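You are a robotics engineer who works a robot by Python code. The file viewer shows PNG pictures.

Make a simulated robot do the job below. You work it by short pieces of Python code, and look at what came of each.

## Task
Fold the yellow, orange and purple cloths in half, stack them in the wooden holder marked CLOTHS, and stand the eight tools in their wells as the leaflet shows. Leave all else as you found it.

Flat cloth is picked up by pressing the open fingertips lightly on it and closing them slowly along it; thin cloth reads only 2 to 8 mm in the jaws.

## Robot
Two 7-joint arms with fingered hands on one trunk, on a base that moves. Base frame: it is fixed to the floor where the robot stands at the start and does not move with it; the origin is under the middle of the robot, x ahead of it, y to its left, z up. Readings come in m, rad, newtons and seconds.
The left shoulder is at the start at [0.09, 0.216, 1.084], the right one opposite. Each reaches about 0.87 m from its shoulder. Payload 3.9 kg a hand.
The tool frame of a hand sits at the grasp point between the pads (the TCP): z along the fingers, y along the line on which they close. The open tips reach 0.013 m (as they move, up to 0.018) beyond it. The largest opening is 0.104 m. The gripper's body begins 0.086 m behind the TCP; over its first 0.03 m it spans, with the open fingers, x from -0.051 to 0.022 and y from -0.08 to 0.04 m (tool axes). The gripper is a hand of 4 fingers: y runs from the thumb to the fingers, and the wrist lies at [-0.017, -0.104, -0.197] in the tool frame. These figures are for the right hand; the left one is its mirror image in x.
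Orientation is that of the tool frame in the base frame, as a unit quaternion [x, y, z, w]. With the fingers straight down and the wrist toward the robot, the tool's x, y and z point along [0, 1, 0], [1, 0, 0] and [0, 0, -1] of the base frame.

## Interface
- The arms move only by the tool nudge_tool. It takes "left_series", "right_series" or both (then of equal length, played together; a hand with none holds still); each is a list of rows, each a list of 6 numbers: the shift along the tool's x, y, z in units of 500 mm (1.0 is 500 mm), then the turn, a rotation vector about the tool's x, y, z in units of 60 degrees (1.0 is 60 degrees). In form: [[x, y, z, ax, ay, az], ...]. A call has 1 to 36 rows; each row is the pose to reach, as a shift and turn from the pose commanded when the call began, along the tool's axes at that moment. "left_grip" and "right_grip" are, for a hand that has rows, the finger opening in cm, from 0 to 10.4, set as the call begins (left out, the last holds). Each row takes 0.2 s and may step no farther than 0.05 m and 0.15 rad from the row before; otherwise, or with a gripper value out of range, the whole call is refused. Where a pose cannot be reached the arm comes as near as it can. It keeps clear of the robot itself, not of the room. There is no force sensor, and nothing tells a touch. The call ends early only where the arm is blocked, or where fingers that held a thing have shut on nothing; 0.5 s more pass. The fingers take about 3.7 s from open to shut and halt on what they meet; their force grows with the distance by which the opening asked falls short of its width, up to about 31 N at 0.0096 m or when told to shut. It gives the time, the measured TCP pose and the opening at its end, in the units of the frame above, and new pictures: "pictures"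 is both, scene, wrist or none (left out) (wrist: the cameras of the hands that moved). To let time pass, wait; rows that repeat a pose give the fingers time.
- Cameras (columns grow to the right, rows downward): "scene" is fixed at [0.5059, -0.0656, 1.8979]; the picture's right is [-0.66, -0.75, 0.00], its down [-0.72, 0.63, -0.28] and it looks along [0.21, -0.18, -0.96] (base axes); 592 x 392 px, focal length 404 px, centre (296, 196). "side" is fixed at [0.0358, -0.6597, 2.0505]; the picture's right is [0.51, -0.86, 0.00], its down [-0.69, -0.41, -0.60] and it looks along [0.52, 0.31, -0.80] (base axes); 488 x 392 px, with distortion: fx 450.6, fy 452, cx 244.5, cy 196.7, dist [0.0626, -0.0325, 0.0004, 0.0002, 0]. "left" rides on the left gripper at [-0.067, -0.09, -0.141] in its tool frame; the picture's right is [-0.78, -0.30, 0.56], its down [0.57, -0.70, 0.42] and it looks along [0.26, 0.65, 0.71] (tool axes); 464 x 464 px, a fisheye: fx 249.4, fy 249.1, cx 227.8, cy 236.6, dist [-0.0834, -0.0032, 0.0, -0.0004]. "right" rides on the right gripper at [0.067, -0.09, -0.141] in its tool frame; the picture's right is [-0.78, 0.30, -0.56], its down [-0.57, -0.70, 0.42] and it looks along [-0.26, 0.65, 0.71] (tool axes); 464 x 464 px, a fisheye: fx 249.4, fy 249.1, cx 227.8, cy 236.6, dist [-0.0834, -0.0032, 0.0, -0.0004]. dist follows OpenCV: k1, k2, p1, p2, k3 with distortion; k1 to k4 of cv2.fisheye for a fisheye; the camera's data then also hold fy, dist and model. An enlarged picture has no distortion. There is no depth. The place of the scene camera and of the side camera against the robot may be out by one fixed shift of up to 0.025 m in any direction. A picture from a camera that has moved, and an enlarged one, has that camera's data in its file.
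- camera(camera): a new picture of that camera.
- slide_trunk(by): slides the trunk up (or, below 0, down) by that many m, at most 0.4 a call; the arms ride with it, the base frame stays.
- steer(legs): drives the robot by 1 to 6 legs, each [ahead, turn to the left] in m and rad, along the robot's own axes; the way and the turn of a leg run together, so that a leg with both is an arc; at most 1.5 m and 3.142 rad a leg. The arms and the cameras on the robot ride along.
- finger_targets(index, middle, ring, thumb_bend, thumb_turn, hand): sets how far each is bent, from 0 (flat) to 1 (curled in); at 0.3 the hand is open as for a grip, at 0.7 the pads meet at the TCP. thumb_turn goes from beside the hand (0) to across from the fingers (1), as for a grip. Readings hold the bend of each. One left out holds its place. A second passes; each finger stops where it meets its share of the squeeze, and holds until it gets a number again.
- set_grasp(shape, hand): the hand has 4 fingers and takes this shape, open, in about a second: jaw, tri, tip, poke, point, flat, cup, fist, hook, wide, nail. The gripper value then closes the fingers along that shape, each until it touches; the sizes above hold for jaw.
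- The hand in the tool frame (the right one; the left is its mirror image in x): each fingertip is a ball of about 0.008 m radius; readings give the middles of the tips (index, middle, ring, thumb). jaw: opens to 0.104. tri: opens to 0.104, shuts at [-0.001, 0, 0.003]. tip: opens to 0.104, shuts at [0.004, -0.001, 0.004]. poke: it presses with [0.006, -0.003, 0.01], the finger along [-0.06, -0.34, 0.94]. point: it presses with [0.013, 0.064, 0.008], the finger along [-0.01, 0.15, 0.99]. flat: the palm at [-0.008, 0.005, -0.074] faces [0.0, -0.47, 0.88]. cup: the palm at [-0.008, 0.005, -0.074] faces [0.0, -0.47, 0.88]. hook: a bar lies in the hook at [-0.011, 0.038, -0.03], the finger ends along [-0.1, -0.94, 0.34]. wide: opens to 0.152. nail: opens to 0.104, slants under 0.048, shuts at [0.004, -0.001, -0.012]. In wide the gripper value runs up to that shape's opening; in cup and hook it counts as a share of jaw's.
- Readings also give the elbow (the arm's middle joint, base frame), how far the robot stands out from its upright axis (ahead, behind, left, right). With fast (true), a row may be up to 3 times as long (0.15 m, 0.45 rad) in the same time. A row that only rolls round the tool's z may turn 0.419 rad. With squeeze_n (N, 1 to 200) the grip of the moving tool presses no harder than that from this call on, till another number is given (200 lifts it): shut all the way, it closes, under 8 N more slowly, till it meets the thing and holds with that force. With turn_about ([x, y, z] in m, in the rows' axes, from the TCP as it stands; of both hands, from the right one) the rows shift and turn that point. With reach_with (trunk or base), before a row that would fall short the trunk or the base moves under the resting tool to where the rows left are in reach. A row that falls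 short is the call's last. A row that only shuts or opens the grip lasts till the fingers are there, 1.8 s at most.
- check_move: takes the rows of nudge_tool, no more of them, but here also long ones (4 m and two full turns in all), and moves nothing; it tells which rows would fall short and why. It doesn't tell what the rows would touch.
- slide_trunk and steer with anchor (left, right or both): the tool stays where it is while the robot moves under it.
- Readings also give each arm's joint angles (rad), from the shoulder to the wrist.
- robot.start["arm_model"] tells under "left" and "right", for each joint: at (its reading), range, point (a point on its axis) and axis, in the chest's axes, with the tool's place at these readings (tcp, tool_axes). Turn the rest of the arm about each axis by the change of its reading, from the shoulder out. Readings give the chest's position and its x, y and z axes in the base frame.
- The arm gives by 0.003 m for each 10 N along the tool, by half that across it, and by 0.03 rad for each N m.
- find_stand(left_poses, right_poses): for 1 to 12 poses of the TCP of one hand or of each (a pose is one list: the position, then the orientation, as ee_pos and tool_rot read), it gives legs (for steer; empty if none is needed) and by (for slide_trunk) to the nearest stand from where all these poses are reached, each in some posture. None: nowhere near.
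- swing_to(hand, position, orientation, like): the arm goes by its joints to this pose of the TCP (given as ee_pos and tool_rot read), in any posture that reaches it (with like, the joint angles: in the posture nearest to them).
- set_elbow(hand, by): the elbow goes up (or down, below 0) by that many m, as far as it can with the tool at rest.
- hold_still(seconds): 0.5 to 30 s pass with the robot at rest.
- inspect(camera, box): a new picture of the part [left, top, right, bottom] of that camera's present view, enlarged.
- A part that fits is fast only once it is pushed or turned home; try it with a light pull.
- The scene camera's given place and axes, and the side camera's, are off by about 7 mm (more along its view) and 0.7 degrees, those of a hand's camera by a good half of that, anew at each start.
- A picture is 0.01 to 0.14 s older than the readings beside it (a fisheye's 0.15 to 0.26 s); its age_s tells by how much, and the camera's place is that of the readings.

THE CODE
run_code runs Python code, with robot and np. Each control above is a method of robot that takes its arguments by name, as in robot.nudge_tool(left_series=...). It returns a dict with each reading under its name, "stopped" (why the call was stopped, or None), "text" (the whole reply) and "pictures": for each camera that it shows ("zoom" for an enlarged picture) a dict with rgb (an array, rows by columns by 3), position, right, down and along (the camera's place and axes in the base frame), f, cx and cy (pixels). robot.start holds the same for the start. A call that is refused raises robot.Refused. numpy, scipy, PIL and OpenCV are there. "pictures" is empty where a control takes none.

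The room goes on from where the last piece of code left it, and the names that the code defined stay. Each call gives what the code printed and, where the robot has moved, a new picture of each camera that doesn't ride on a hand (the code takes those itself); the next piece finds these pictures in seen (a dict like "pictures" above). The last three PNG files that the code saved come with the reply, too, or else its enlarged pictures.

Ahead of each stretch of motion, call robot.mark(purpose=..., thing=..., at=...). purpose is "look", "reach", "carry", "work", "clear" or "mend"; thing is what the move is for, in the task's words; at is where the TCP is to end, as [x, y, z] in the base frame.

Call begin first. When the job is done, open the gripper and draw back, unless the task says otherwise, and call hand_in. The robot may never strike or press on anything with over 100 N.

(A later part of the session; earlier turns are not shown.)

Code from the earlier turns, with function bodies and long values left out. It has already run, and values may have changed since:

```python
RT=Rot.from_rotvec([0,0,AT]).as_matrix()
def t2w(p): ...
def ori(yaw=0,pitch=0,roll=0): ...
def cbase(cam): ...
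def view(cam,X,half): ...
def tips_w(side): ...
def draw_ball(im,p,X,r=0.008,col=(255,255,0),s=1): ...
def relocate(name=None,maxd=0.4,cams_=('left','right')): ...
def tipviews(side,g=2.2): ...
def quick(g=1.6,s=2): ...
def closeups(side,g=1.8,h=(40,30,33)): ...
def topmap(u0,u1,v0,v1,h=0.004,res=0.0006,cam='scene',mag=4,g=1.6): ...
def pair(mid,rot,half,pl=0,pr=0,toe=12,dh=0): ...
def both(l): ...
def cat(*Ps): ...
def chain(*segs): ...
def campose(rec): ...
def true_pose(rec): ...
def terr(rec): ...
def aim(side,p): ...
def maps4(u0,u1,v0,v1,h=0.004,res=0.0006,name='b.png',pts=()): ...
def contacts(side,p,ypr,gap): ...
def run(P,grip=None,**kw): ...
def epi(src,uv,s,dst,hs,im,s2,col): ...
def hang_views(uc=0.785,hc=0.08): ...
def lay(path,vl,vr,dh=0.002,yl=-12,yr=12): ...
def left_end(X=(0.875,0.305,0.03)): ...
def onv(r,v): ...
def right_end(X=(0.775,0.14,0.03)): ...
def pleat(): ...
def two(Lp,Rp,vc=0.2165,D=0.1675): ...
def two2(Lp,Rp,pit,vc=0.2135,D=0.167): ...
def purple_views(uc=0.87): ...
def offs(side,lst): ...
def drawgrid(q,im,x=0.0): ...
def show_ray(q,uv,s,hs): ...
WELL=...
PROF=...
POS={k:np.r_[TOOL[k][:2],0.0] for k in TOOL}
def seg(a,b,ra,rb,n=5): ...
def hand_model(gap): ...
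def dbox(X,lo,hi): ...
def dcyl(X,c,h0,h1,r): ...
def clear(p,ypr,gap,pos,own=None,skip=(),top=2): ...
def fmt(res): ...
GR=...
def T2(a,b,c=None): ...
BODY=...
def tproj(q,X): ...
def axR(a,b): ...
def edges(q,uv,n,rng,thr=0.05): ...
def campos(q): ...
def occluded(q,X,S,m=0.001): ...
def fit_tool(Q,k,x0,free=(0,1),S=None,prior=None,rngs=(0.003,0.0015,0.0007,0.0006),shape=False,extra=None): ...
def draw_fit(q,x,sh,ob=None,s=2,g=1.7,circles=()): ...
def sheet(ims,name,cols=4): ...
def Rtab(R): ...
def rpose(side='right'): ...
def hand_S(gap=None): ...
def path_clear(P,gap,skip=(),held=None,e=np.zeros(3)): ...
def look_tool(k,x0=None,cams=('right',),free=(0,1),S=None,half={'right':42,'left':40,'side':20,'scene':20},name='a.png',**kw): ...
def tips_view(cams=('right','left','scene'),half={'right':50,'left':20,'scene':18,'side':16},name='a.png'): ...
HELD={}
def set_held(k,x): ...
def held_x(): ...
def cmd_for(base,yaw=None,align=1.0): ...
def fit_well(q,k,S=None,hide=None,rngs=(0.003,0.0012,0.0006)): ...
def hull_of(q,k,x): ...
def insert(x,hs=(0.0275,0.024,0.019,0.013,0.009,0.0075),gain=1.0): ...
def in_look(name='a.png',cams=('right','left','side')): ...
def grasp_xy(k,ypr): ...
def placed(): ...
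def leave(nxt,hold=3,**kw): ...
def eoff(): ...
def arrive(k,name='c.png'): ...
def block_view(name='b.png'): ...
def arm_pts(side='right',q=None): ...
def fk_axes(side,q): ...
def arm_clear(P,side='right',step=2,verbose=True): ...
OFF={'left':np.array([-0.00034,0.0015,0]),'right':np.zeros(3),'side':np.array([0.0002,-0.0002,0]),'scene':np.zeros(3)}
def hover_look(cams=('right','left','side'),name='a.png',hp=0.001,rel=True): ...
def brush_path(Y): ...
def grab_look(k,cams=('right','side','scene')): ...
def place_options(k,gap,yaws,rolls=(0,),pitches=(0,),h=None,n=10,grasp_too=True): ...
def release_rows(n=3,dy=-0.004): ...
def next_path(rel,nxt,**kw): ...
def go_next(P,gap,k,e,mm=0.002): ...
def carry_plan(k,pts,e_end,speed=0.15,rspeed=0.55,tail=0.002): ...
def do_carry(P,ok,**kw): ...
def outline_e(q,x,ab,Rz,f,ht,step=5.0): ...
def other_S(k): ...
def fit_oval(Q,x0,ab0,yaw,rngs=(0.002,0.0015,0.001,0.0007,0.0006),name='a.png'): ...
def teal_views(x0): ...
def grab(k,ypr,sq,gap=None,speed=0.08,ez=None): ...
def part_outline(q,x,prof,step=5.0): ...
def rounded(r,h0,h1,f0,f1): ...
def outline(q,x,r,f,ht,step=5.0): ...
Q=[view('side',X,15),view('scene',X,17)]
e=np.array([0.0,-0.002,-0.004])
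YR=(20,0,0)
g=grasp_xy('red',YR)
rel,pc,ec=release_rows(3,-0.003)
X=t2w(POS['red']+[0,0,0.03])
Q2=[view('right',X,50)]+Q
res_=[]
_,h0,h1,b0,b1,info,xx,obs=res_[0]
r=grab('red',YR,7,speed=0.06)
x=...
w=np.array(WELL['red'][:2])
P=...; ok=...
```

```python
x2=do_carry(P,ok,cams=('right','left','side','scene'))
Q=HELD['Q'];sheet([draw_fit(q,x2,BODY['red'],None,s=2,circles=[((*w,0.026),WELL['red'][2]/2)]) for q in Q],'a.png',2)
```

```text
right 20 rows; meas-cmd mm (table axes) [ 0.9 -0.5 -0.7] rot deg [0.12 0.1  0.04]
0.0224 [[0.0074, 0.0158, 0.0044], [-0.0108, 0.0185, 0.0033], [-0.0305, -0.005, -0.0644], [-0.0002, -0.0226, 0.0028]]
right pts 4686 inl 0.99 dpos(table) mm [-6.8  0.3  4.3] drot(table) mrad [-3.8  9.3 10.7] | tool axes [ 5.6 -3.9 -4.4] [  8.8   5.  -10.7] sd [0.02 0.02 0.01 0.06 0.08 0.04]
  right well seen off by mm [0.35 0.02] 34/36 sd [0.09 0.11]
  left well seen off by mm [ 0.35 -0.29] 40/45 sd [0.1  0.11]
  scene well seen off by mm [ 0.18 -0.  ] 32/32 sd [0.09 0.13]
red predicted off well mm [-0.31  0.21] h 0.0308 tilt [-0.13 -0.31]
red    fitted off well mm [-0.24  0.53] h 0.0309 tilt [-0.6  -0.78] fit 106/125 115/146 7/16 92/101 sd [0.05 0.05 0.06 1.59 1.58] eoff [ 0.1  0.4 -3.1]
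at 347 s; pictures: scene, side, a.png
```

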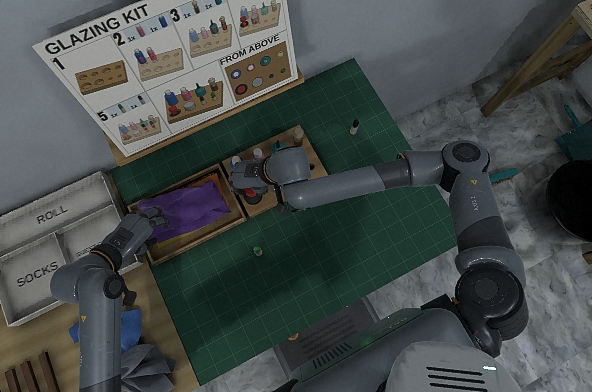

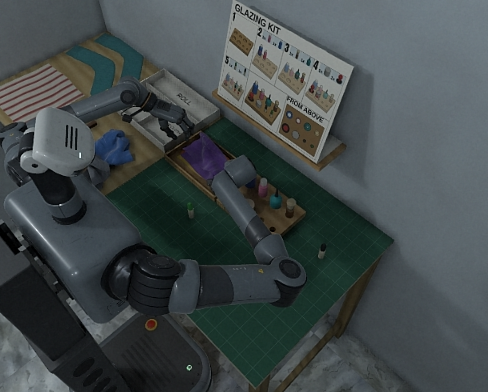

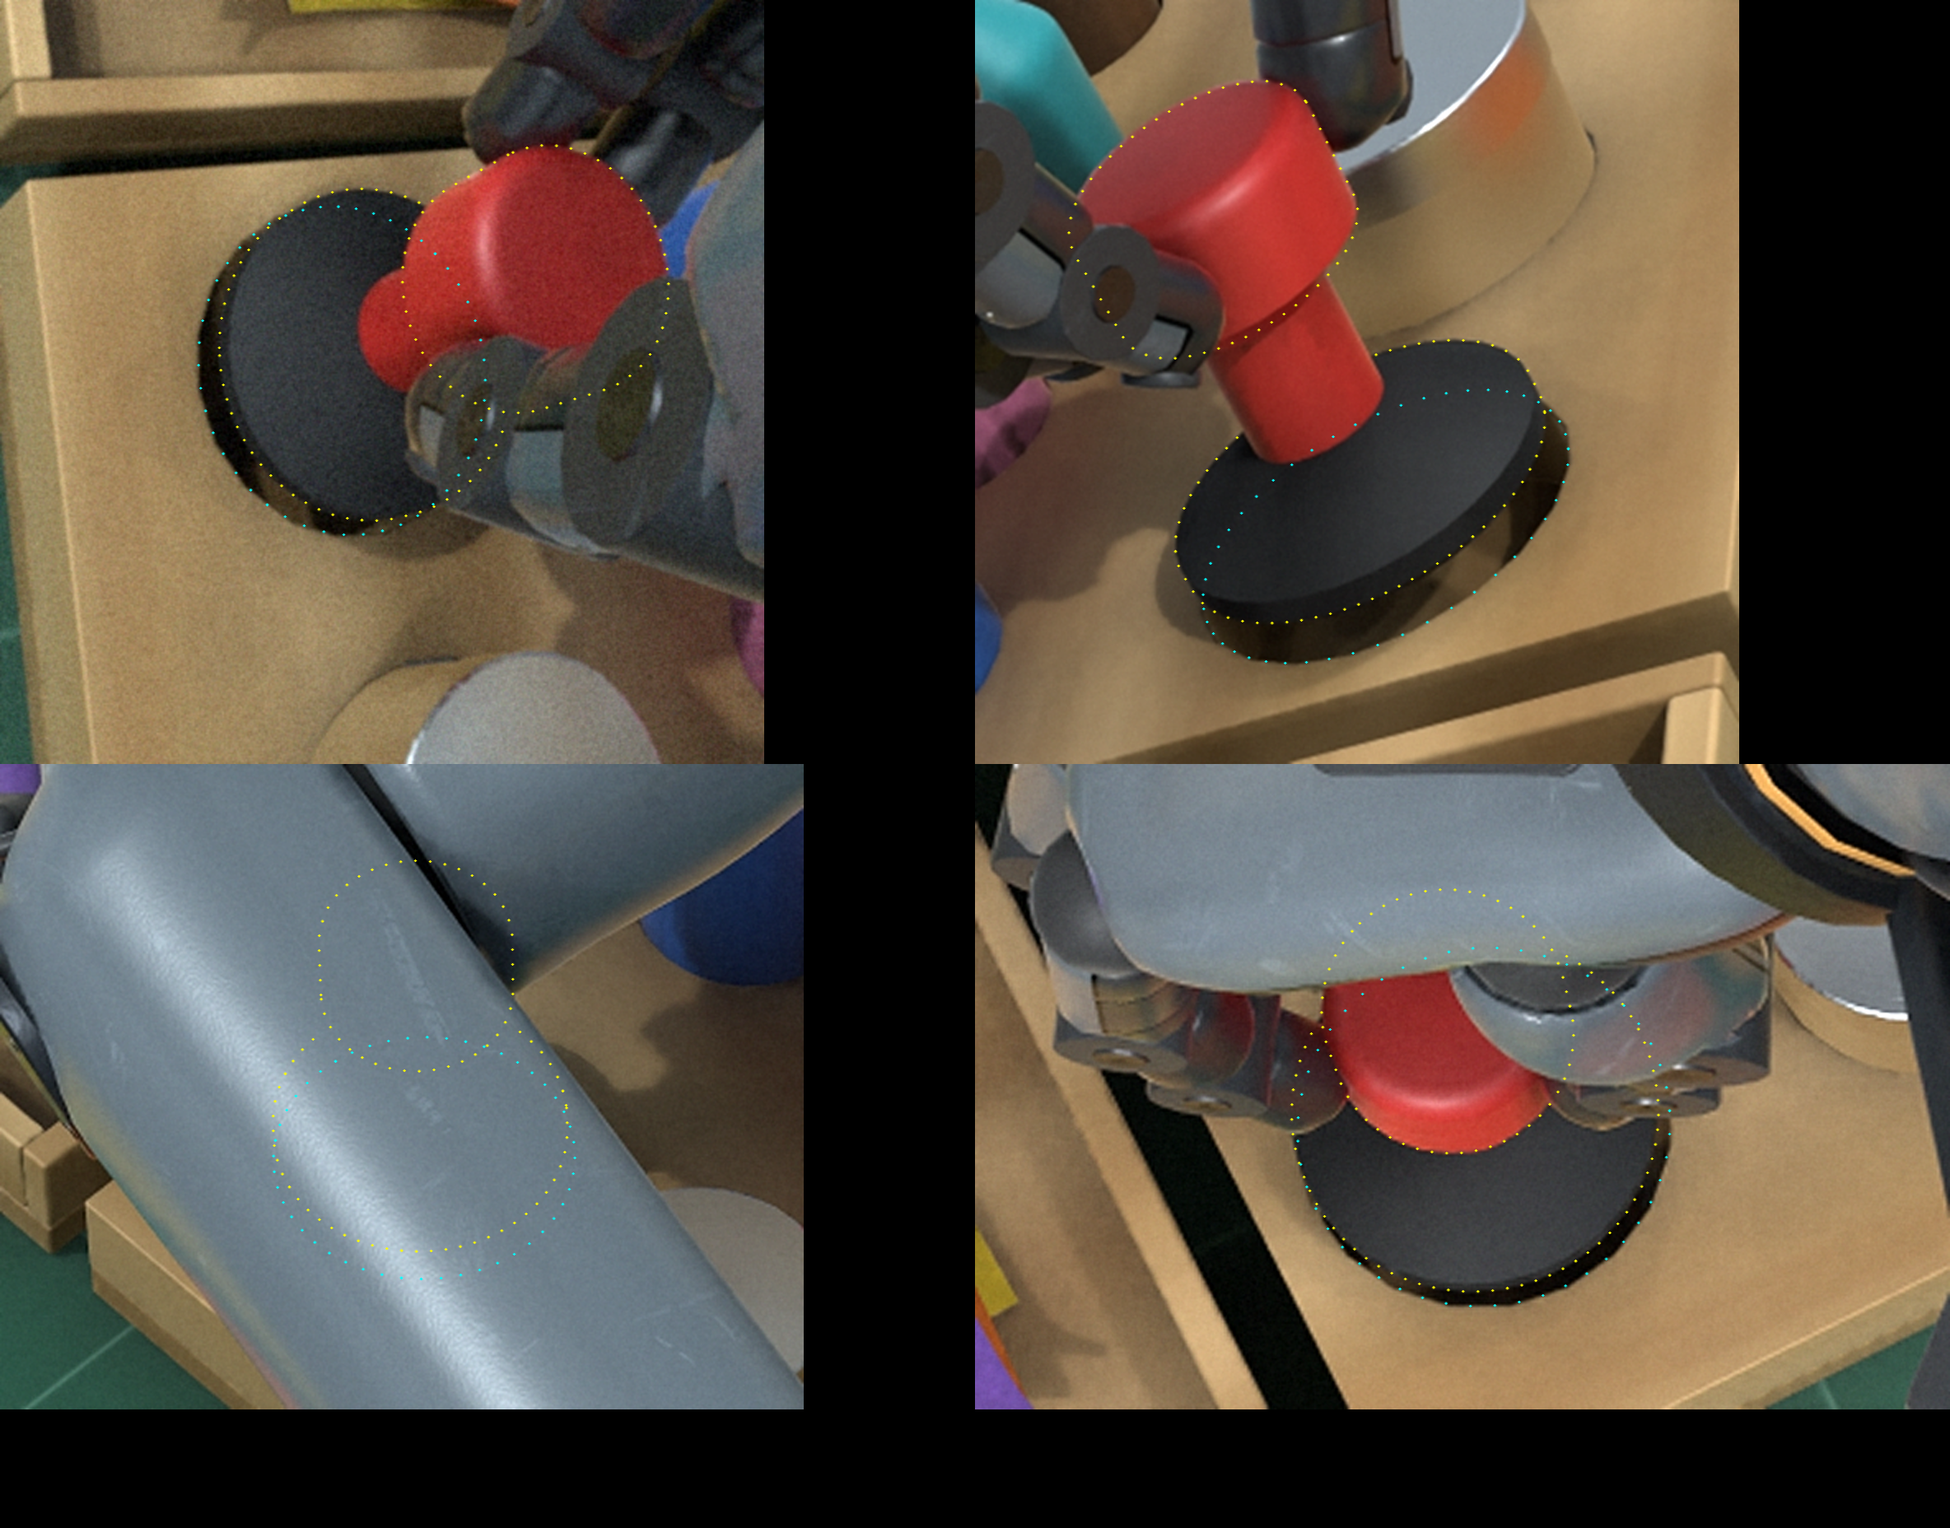

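```python
x=x2.copy();set_held('red',x);x[1]+=0.0002
r=insert(x,hs=(0.028,0.0245,0.019,0.013,0.0085,0.006),gain=1.0)
relocate(maxd=0.42,cams_=('right',));x0=held_x();print('pred',x0)
S=np.vstack([hand_S()])
Q=[view(c,t2w([*w,0.035]),hf) for c,hf in(('right',56),('left',30),('scene',16))]
for q,c in zip(Q,('right','left','scene')): q['position']=np.array(q['position'])-RT@OFF[c]
sheet([draw_fit(q,x0,BODY['red'],None,s=1.4,circles=[((*w,0.026),WELL['red'][2]/2)]) for q in Q],'a.png',3)
```

```text
held: base in tool [-1.5 -3.7 51.6] axis [ 0.0011 -0.0115 -0.9999]
right 6 rows; meas-cmd mm (table axes) [1.3 0.3 1.6] rot deg [0.24 0.08 0.04]
0.0224 [[0.0074, 0.0158, 0.0044], [-0.0108, 0.0185, 0.0033], [-0.0305, -0.005, -0.0644], [-0.0002, -0.0226, 0.0028]]
right pts 5185 inl 0.99 dpos(table) mm [-7.2  0.1  3.9] drot(table) mrad [-3.1  9.2 10.8] | tool axes [ 5.7 -4.3 -4. ] [  8.1   5.4 -10.8] sd [0.02 0.02 0.01 0.05 0.08 0.04]
pred [ 0.812   0.0342  0.0078 -0.0125 -0.0151]
at 349 s; pictures: scene, side, a.png
```

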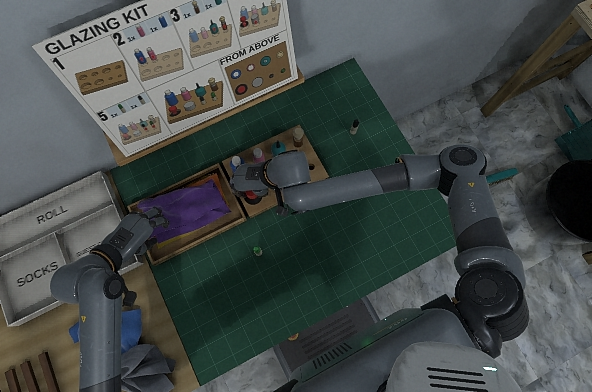

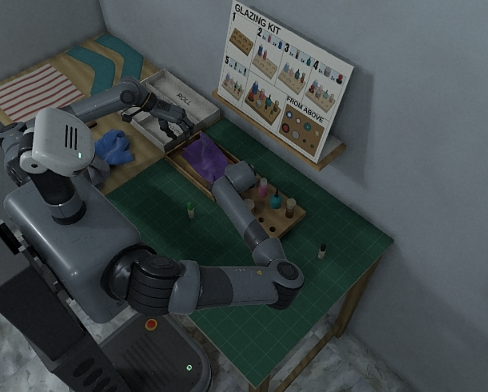

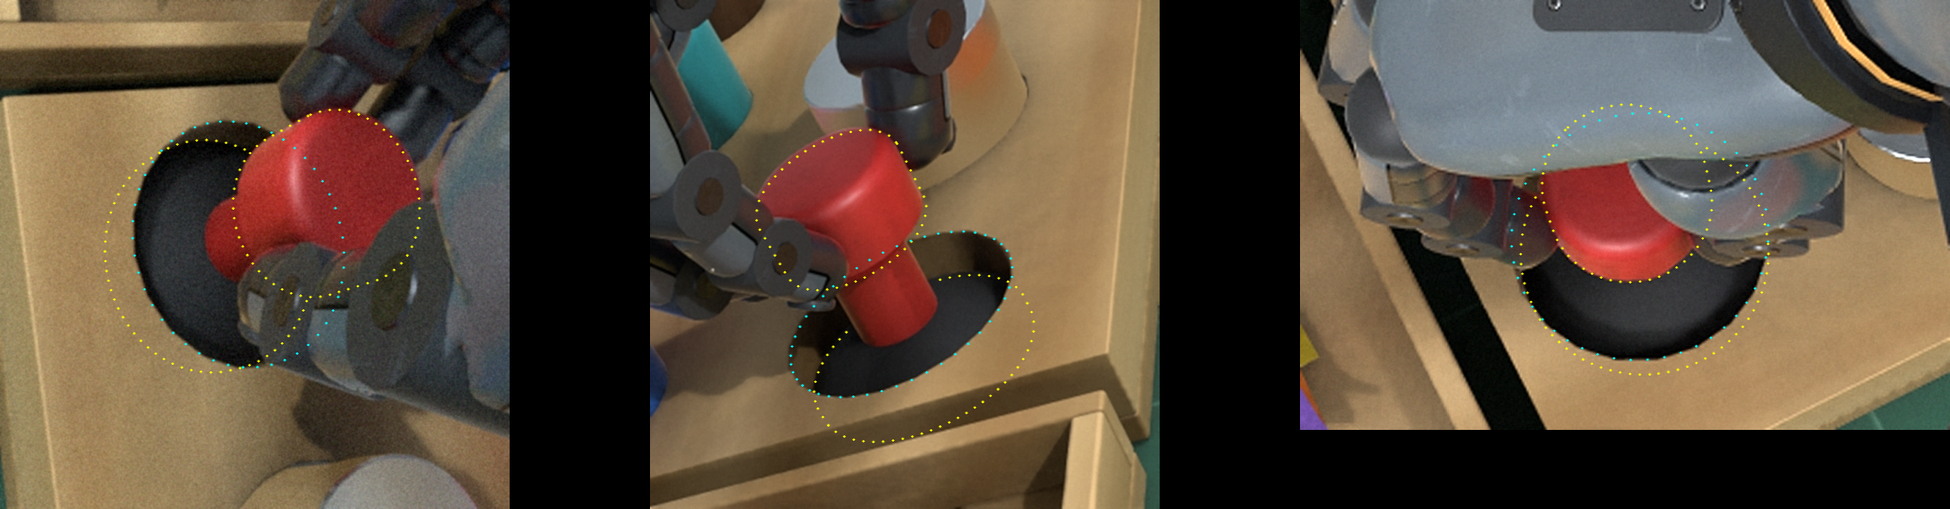

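```python
placed()
X=t2w(POS['green']+[0,0,0.035]);Q=[view('side',X,16),view('scene',X,14),view('left',X,26)]
xg,sh,obs,info,sd=fit_tool(Q[:2],'green',np.r_[POS['green'],0,0],shape=True);print(xg,sh,info)
ims=[draw_fit(q,xg,sh,None,s=1.3,circles=[((*xg[:2],0.046),0.009),((*xg[:2],0.064),0.008),((*xg[:2],0.072),0.004)]) for q in Q];sheet(ims,'a.png',3)
POS['green'][:2]=xg[:2]
PROF['green']=PROF['black']=[(0,0.046,0.009),(0.046,0.072,0.008)]
for h in(0.043,0.058):
    print('green',h);place_options('green',0.032,range(-45,80,15),h=h,n=5)
keep=POS['green'].copy();POS['green']=np.array([*WELL['green'][:2],0.006])
for h in(0.043,0.058):
    print('black',h);place_options('black',0.030,range(-30,80,10),rolls=(0,-6),h=h,n=6)
POS['green']=keep
```

```text
[0.6705 0.0884 0.     0.     0.    ] [0.009 0.001 0.044] 50/56 44/44
green 0.043
((75, 0, 0), 'block/indextip 12', 'brush/ring 20', 'green*/thumb 2')
((60, 0, 0), 'block/indextip 12', 'brush/ring 14', 'green*/thumb 2')
((45, 0, 0), 'block/indextip 12', 'brush/ring 14', 'green*/thumb 2')
((-15, 0, 0), 'block/indextip 12', 'brush/index 13', 'green*/thumb 2')
((-30, 0, 0), 'block/indextip 12', 'brush/index 15', 'green*/thumb 2')
green 0.058
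((-45, 0, 0), 'brush/index 22', 'block/indextip 28', 'green*/thumb 2')
((75, 0, 0), 'brush/ring 21', 'block/indextip 28', 'green*/thumb 2')
((45, 0, 0), 'brush/ring 16', 'block/indextip 28', 'green*/thumb 2')
((60, 0, 0), 'brush/ring 16', 'block/indextip 28', 'green*/thumb 2')
((-30, 0, 0), 'brush/index 15', 'block/indextip 28', 'green*/thumb 2')
black 0.043
((0, 0, -6), 'green/ring 9', 'teal/middle 11', 'black*/thumb 2')
((30, 0, -6), 'grey/index 9', 'teal/middle 9', 'black*/thumb 2')
((30, 0, 0), 'teal/middle 8', 'grey/indextip 10', 'black*/thumb 2')
((10, 0, -6), 'teal/middle 7', 'green/ring 11', 'black*/thumb 2')
((20, 0, -6), 'teal/middle 7', 'block/indextip 12', 'black*/thumb 2')
((-10, 0, -6), 'green/ring 7', 'block/indextip 12', 'black*/thumb 2')
black 0.058
((0, 0, -6), 'teal/middle 17', 'green/ring 20', 'black*/thumb 2')
((-10, 0, -6), 'green/ring 17', 'teal/index 18', 'black*/thumb 2')
((0, 0, 0), 'green/ring 15', 'teal/middle 19', 'black*/thumb 2')
((30, 0, -6), 'grey/indextip 15', 'teal/middle 16', 'black*/thumb 2')
((30, 0, 0), 'teal/middle 14', 'grey/indextip 15', 'black*/thumb 2')
((10, 0, 0), 'teal/middle 13', 'green/ring 17', 'black*/thumb 2')
at 349 s; pictures: a.png
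```

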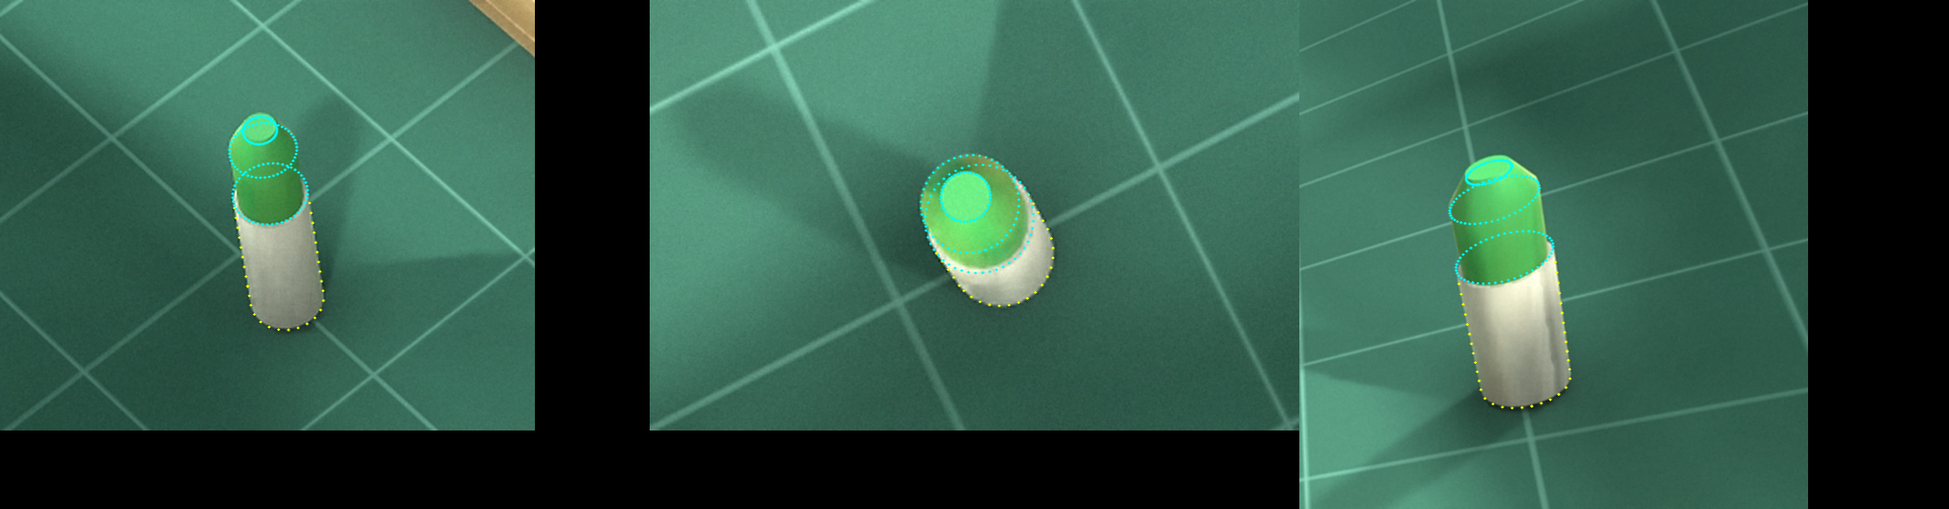

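```python
def grasp_xy(k,ypr):
    o=ori(*ypr)@np.array([-0.001,-0.0028,0.0035]);return np.r_[POS[k][:2]-o[:2],GR[k][0]]
BODY['green'][2]=BODY['black'][2]=0.044
e=np.array([0.0,0.0003,-0.003]);YGr=(47,0,0);g=grasp_xy('green',YGr)
rel,pc,ec=release_rows(3,-0.003)
P=next_path(rel,[(pc+[-0.002,0,0.025],ec),(pc+[-0.02,0.006,0.048],(51,0,0)),((g[0]+0.025,g[1]-0.008,0.108),(48,0,0)),((g[0],g[1],0.092),YGr)],speed=0.13)
P['right'].append((P['right'][-1][0]-[0,0,0.002],P['right'][-1][1]))
x=go_next(P,4.6,'green',e)
```

```text
clear mm: red/thumbtip 4@0, blue/ring 13@0, green/thumbtip 15@13, cloths/index 20@0, block/indextip 20@0, grey/thumbtip 21@3
arm clear mm: shelf 117@0, leaflet 127@0, teal 143@0 | end q [ 0.87  0.68 -1.32  2.27  0.47 -1.23  0.95] elbow [ 0.58 -0.34  0.25] err 0.0
check(14 rows): every row is in reach
right 14 rows; meas-cmd mm (table axes) [ 0.7 -0.5 -0.1] rot deg [-0.11  0.03  0.12]
right pts 5073 inl 0.99 dpos(table) mm [-6.9  0.2  5.6] drot(table) mrad [-1.9  8.1  9.6] | tool axes [ 5.3 -4.6 -5.6] [ 6.9  4.7 -9.6] sd [0.04 0.03 0.02 0.07 0.15 0.05]
true tcp [0.6717 0.0905 0.0888] [47.09  0.2  -0.01] elbow [ 0.58 -0.34  0.25] gap 0.0463
green base [0.671  0.0882 0.    ] tilt deg [0. 0.] fit 68/68 sd [0.1  0.06]
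moved mm [ 0.5  -0.12]
at 352 s; pictures: scene, side, b.png, c.png
```

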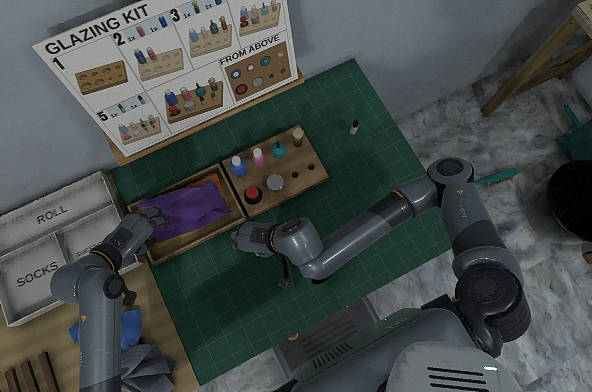

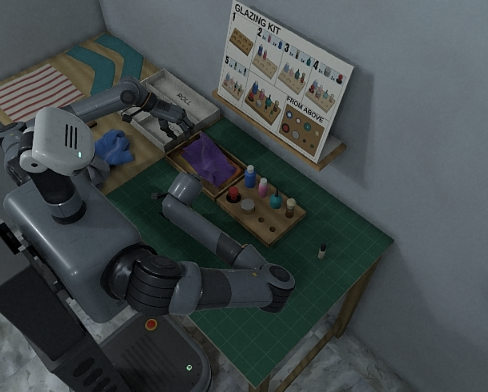

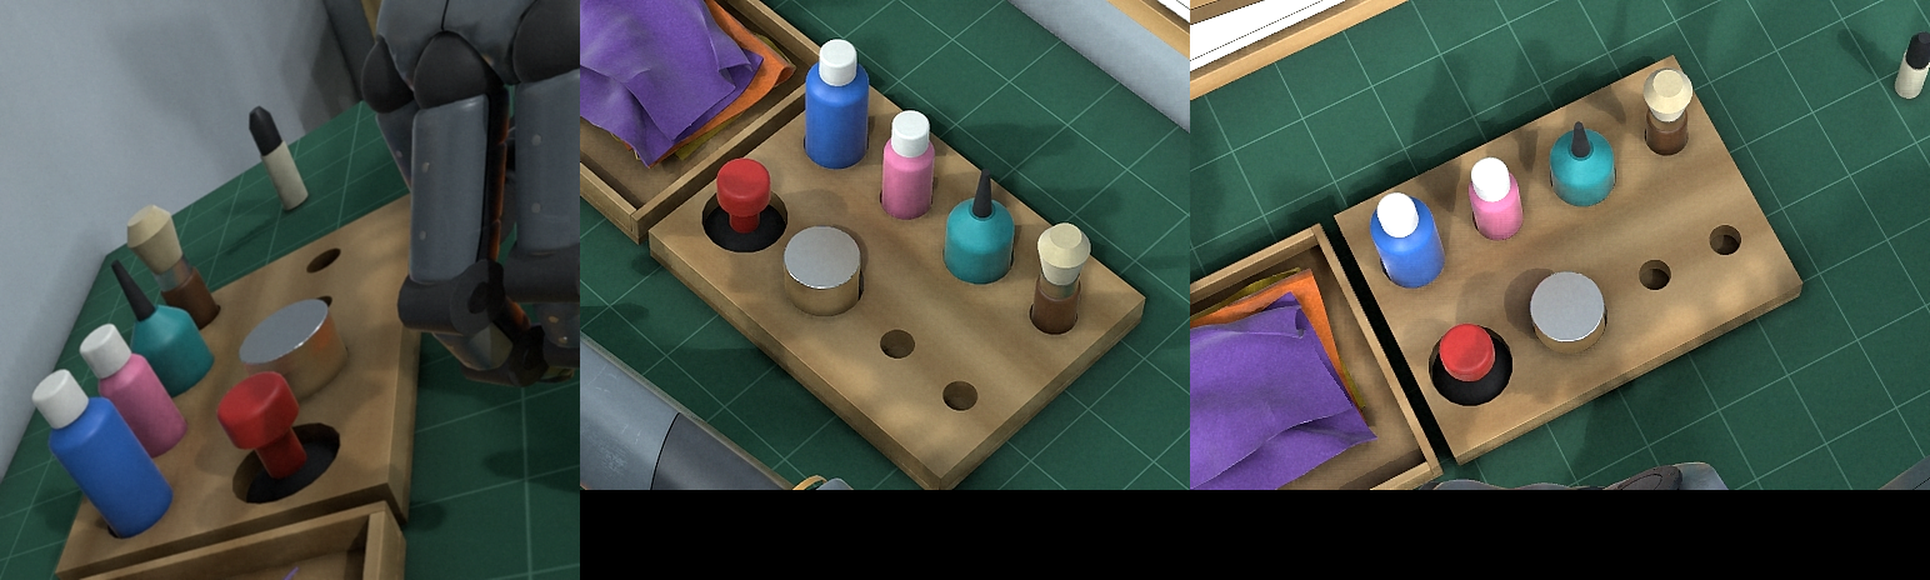

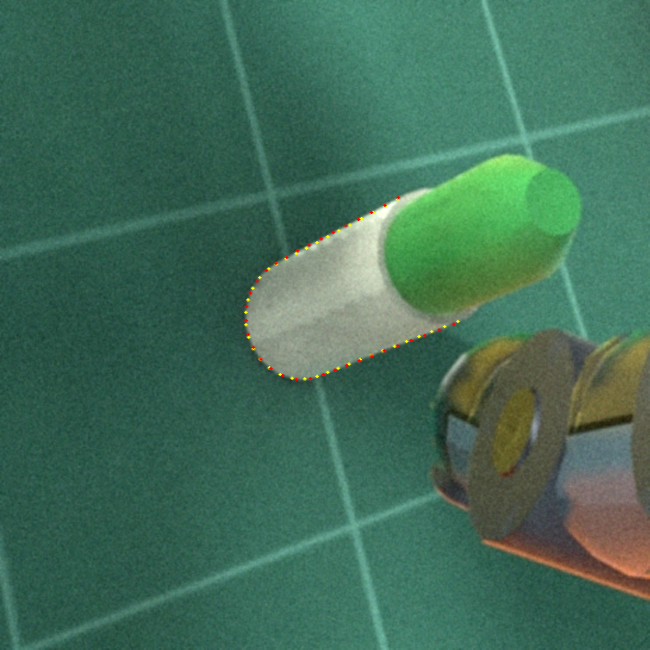

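```python
POS['green'][:2]=(POS['green'][:2]+x[:2])/2
r=grab('green',YGr,5,gap=3.5,speed=0.07,ez=-0.002)
if r: x=grab_look('green',cams=('right','left','scene'))
```

```text
arm clear mm: green 148@4, mat 169@4, red 201@4 | end q [ 0.8   0.66 -1.39  2.18  0.36 -1.14  0.95] elbow [ 0.56 -0.34  0.23] err 0.0
clear mm: green/thumbtip 6@3, mat/indextip 31@4, holder/middle 54@4
right 5 rows; meas-cmd mm (table axes) [ 1.  -0.4 -1. ] rot deg [-0.08  0.14  0.12]
right 1 rows; meas-cmd mm (table axes) [ 0.9 -0.4 -0.3] rot deg [-0.11  0.03  0.12]
gap 0.0073 tips [[0.0078, 0.011, 0.0039], [-0.0107, 0.0107, 0.005], [-0.0292, -0.0076, -0.0582], [0.0007, -0.0158, 0.0036]] t 355.2
right pts 5915 inl 0.99 dpos(table) mm [-6.9  0.5  5.5] drot(table) mrad [-1.4  8.7 10.3] | tool axes [ 5.4 -4.4 -5.5] [  6.9   5.4 -10.3] sd [0.03 0.02 0.01 0.06 0.11 0.05]
true tcp [0.6719 0.0917 0.0432] want [0.6719 0.091  0.043 ] eoff [ 0.0001  0.0001 -0.0018]
green base [0.6708 0.0881 0.    ] tilt deg [-0.4  0.3] fit 64/68 5/26 0/0 sd [0.13 0.09 7.43 4.41]
moved [ 0.  -0.2]
held: base in tool [-1.6 -3.4 43.2] axis [ 0.0093  0.0017 -0.9999]
at 355 s; pictures: scene, side, a.png
```

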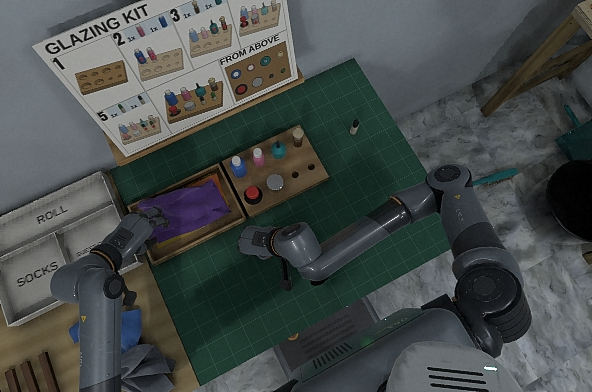

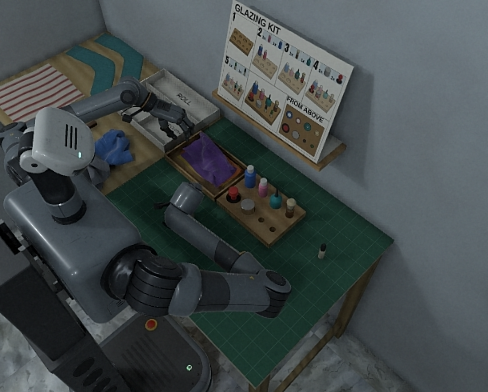

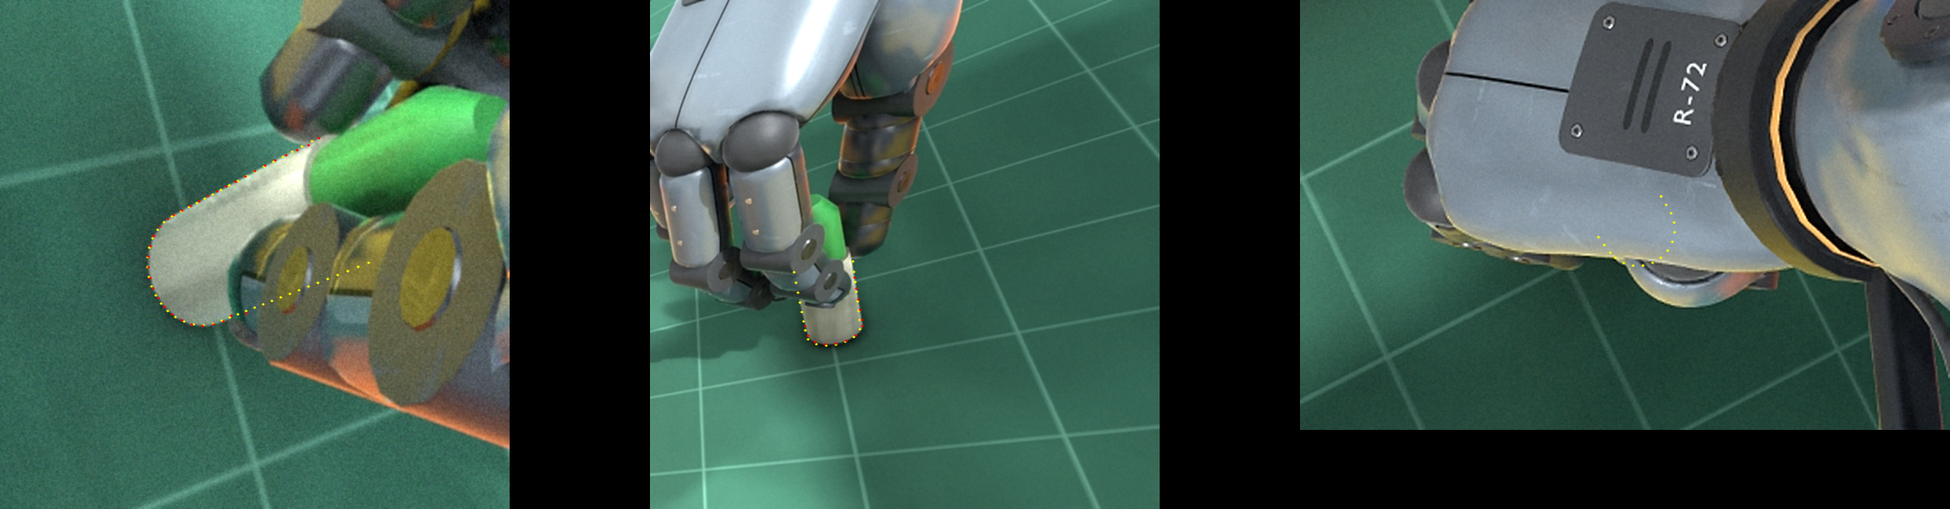

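```python
w=np.array(WELL['green'][:2])
P,ok=carry_plan('green',[((0.673,0.08,0.022),47),((0.70,-0.02,0.052),47),((0.755,-0.12,0.056),48),((0.804,-0.1435,0.045),48),((*w,0.031),48)],[0.0005,0.0,-0.0035],speed=0.15)
x2=do_carry(P,ok,cams=('right','left','side','scene'))
Q=HELD['Q'];sheet([draw_fit(q,x2,BODY['green'],None,s=2,circles=[((*w,0.026),WELL['green'][2]/2)]) for q in Q],'a.png',2)
```

```text
clear mm: held-block/ 6@14, brush/ring 17@14, mat/middletip 33@0, teal/middle 35@13, block/middletip 37@14, held-brush/ 57@13
arm clear mm: shelf 132@14, leaflet 141@14, green 153@0 | end q [ 0.85  1.28 -1.16  2.09  1.15 -0.69  0.26] elbow [ 0.51 -0.46  0.36] err 0.0
check(15 rows): every row is in reach
right 15 rows; meas-cmd mm (table axes) [ 1.  -0.4 -1.1] rot deg [ 0.04 -0.02 -0.26]
0.0094 [[0.0081, 0.0103, 0.0034], [-0.0109, 0.0113, 0.0048], [-0.0304, -0.0045, -0.0625], [0.0003, -0.0161, 0.003]]
right pts 5571 inl 0.99 dpos(table) mm [-5.6  0.5  4.3] drot(table) mrad [-2.  12.  10.1] | tool axes [ 4.5 -3.4 -4.3] [  9.7   7.5 -10. ] sd [0.02 0.02 0.01 0.06 0.08 0.04]
  right well seen off by mm [0.29 0.15] 41/48 sd [0.08 0.09]
  left well seen off by mm [0.09 0.53] 54/63 sd [0.08 0.12]
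  scene well seen off by mm [0.12 0.39] 45/49 sd [0.08 0.09]
green predicted off well mm [0.35 0.19] h 0.0305 tilt [ 0.11 -0.1 ]
green    fitted off well mm [-0.57  0.09] h 0.0321 tilt [ 1.21 -0.33] fit 55/59 35/49 0/0 34/35 sd [0.08 0.08 0.16 4.99 3.88] eoff [ 1.   0.1 -4. ]
at 359 s; pictures: scene, side, a.png
```

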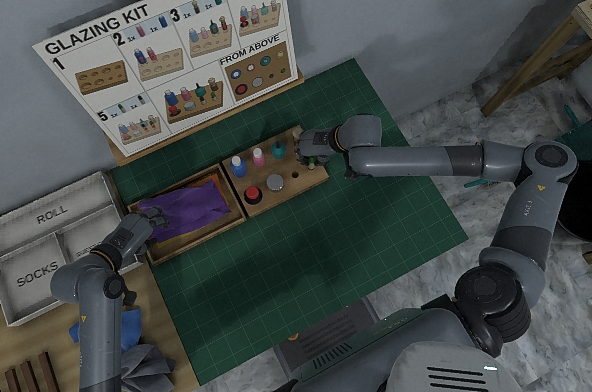

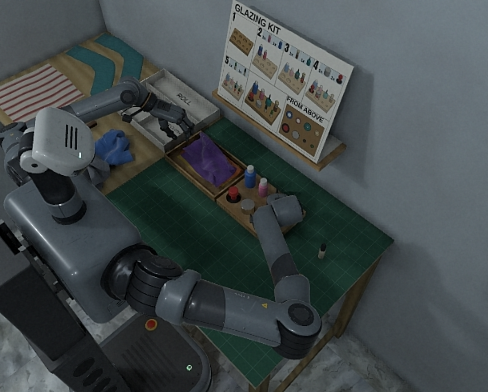

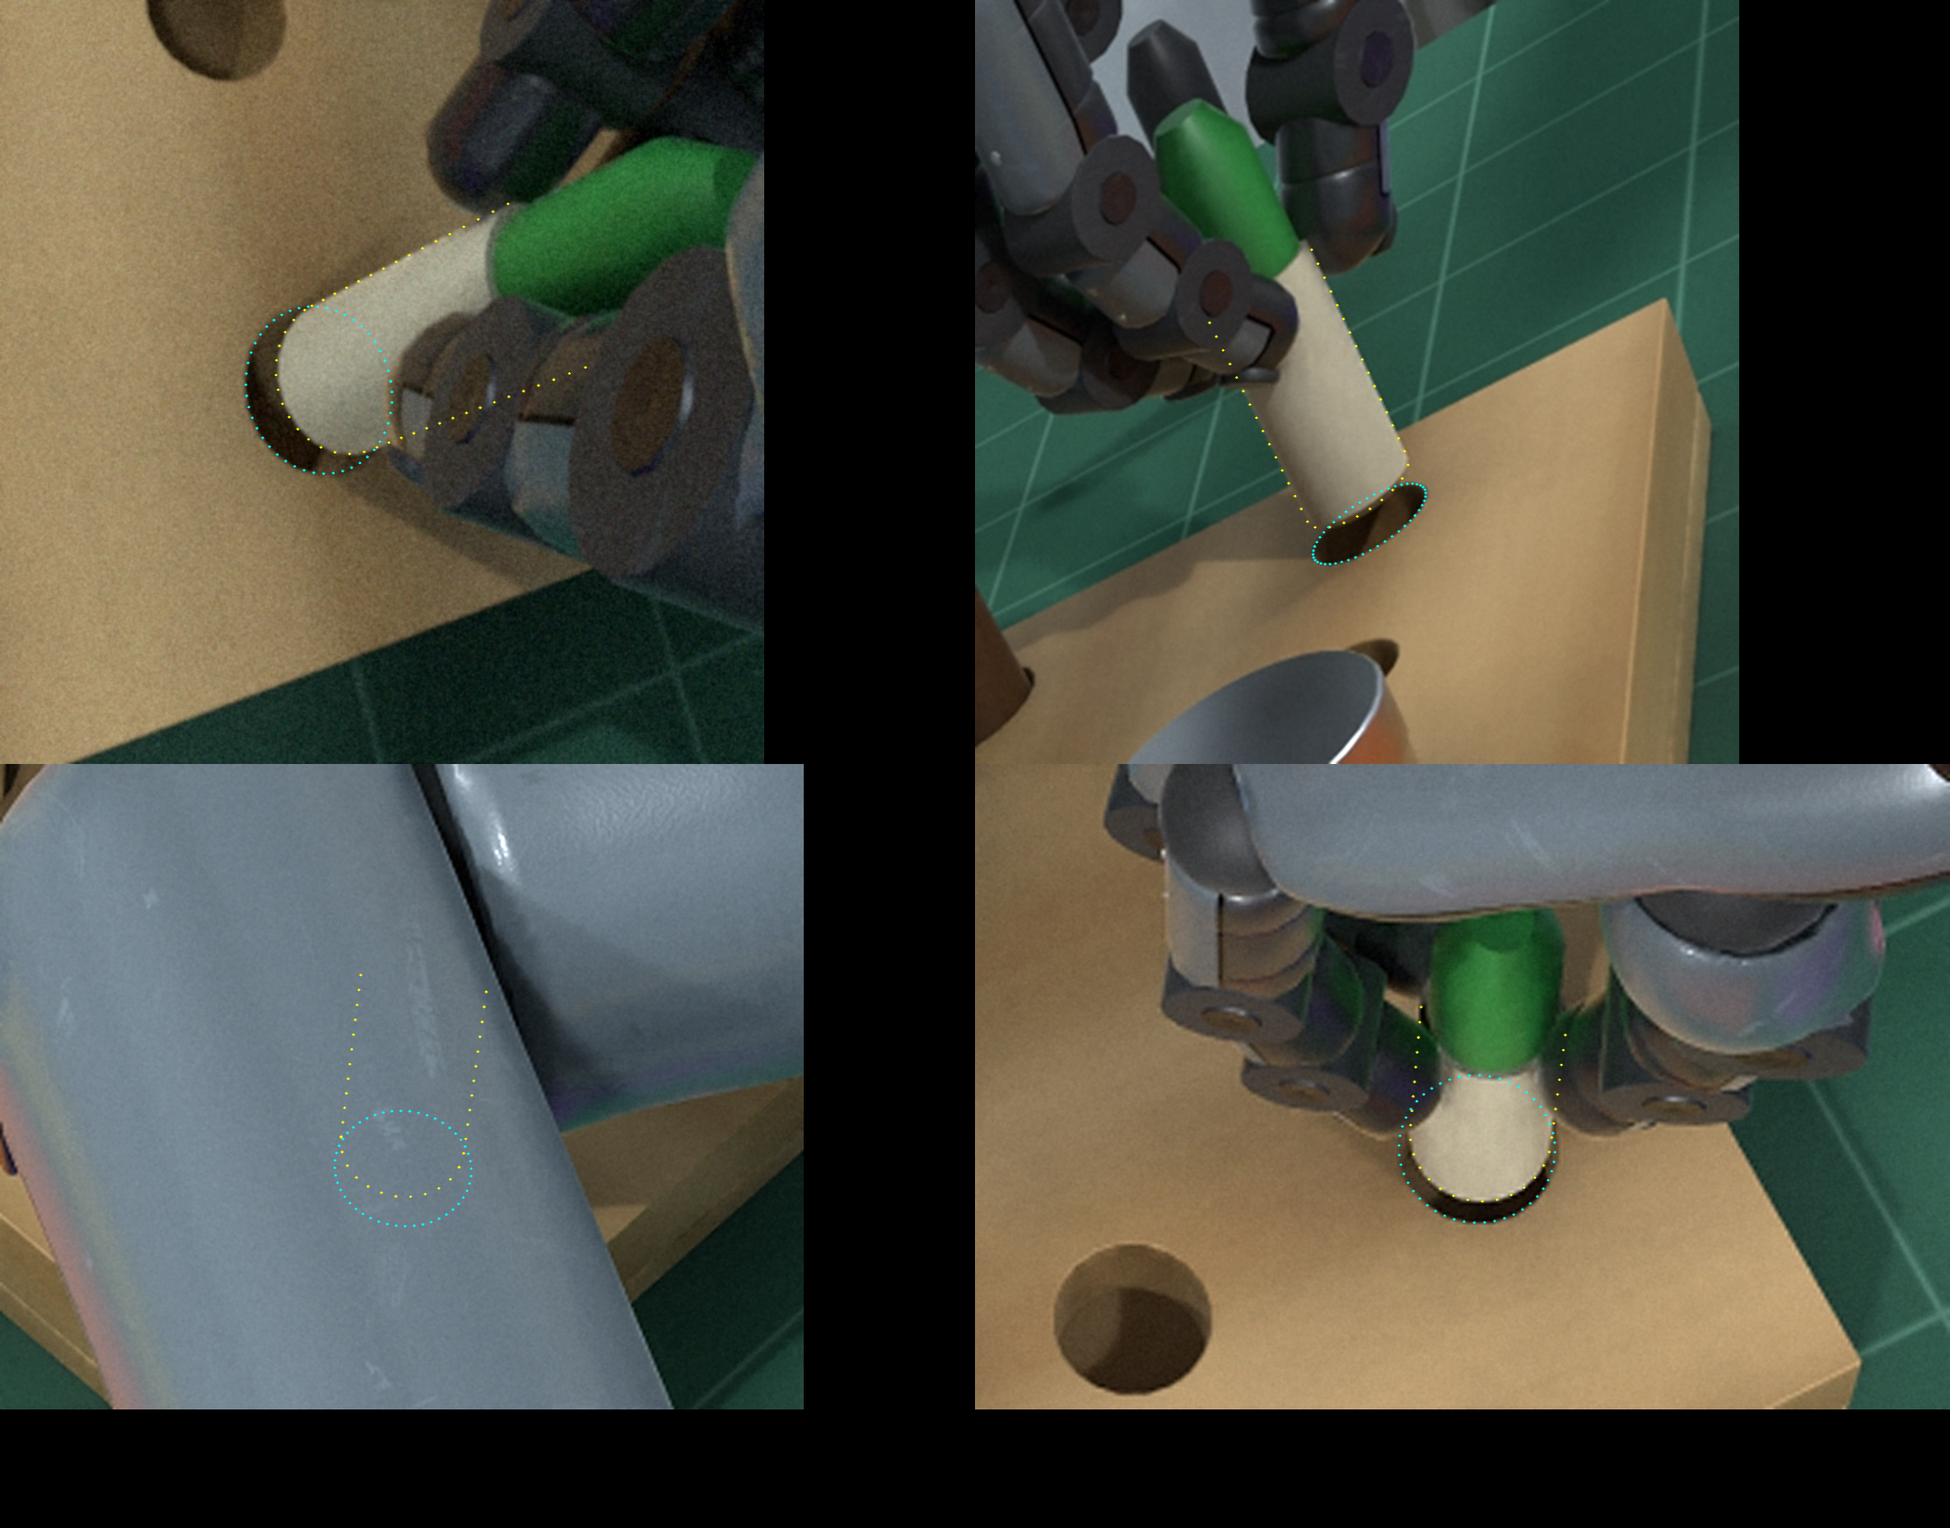

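```python
x=x2.copy();set_held('green',x);x[:2]+=[0.0002,0.0002]
r=insert(x,hs=(0.029,0.0255,0.020,0.0135,0.009,0.007),gain=1.0)
in_look(cams=('right','left','scene'))
```

```text
held: base in tool [-1.  -4.1 41.7] axis [-0.0075  0.0115 -0.9998]
right 6 rows; meas-cmd mm (table axes) [ 0.4 -0.3  1.4] rot deg [ 0.01 -0.13 -0.26]
0.0096 [[0.0081, 0.0103, 0.0034], [-0.0109, 0.0113, 0.0048], [-0.0304, -0.0045, -0.0625], [0.0003, -0.0161, 0.003]]
right pts 5632 inl 0.99 dpos(table) mm [-5.3  0.8  3.3] drot(table) mrad [-2.  11.9 10.4] | tool axes [ 4.5 -3.  -3.3] [  9.5   7.5 -10.3] sd [0.02 0.02 0.01 0.06 0.09 0.04]
true tcp [ 0.8139 -0.1407  0.0503] predicted base [ 0.8116 -0.144   0.0085] off [-0.07  0.31]
at 360 s; pictures: scene, side, a.png
```

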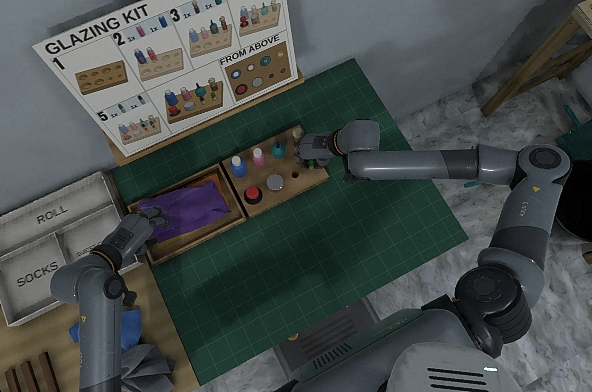

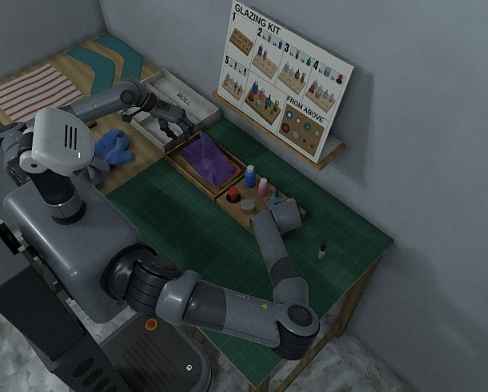

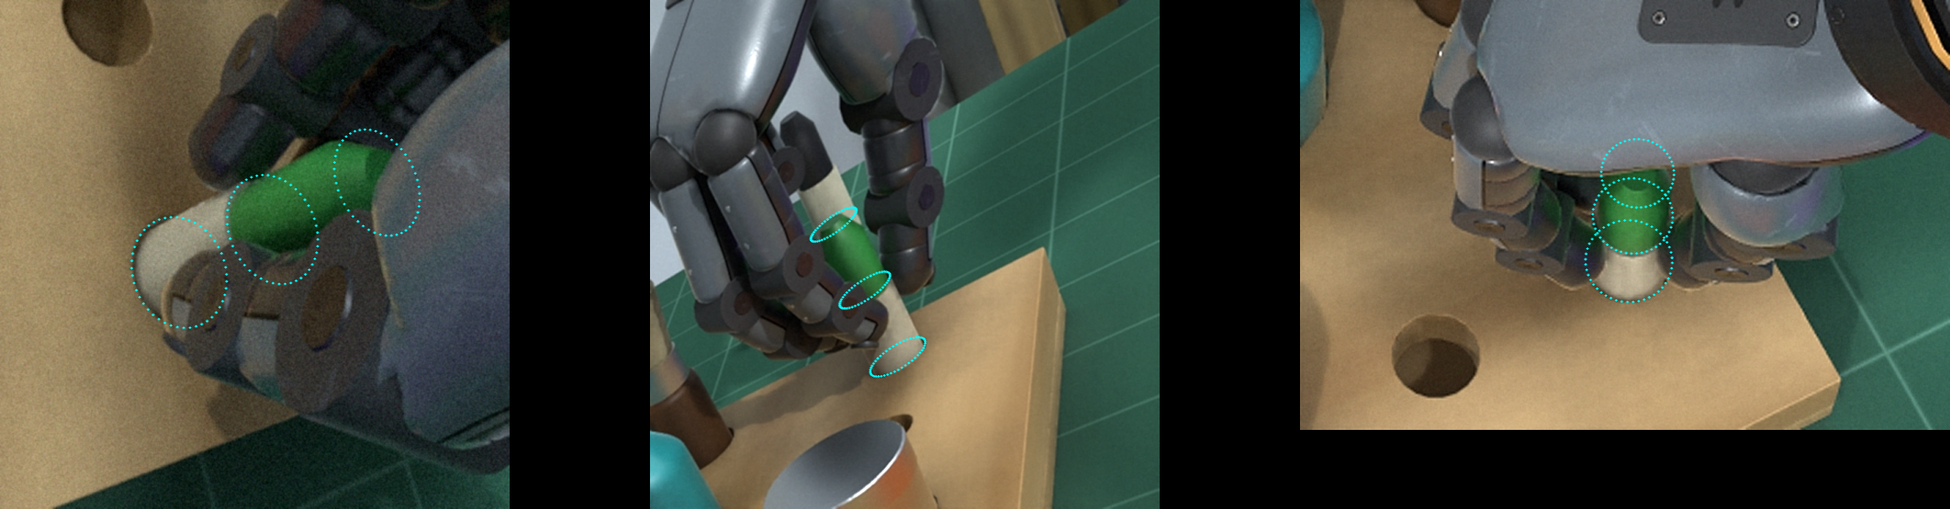

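```python
placed()
e=np.array([0.001,-0.0003,-0.004]);YK=(15,0,-6);g=grasp_xy('black',YK)
rel,pc,ec=release_rows(4,-0.0035)
P=next_path(rel,[(pc+[0,0,0.032],ec),(pc+[-0.003,-0.01,0.06],(45,0,-1)),((0.826,-0.24,0.118),(28,0,-4)),((g[0]-0.007,g[1]+0.01,0.11),(17,0,-6)),((g[0]-0.001,g[1]+0.001,0.095),YK)],speed=0.14)
P['right'].append((P['right'][-1][0]-[0,0,0.002],P['right'][-1][1]))
x=go_next(P,3.4,'black',e)
```

```text
clear mm: green/thumbtip 5@0, block/middletip 11@0, black/thumbtip 12@15, brush/ring 13@0, teal/middle 34@5, mat/indextip 76@15
arm clear mm: shelf 130@0, leaflet 142@0, green 149@0 | end q [ 0.72  1.47 -1.06  2.01  0.85 -0.74  0.75] elbow [ 0.46 -0.49  0.38] err 0.0
check(16 rows): every row is in reach
right 16 rows; meas-cmd mm (table axes) [ 0.8 -0.4 -0.7] rot deg [0.15 0.07 0.26]
right pts 4779 inl 0.99 dpos(table) mm [-2.   4.1  4.2] drot(table) mrad [ 1.9 15.1  8. ] | tool axes [ 4.  -0.8 -4.6] [13.2  5.8 -9.4] sd [0.03 0.04 0.02 0.13 0.1  0.06]
true tcp [ 0.8626 -0.3056  0.0899] [15.31 -0.02 -5.76] elbow [ 0.46 -0.49  0.38] gap 0.0335
black base [ 0.859  -0.3076  0.    ] tilt deg [0. 0.] fit 71/71 sd [0.09 0.07]
moved mm [0.28 0.13]
at 365 s; pictures: scene, side, b.png, c.png
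```

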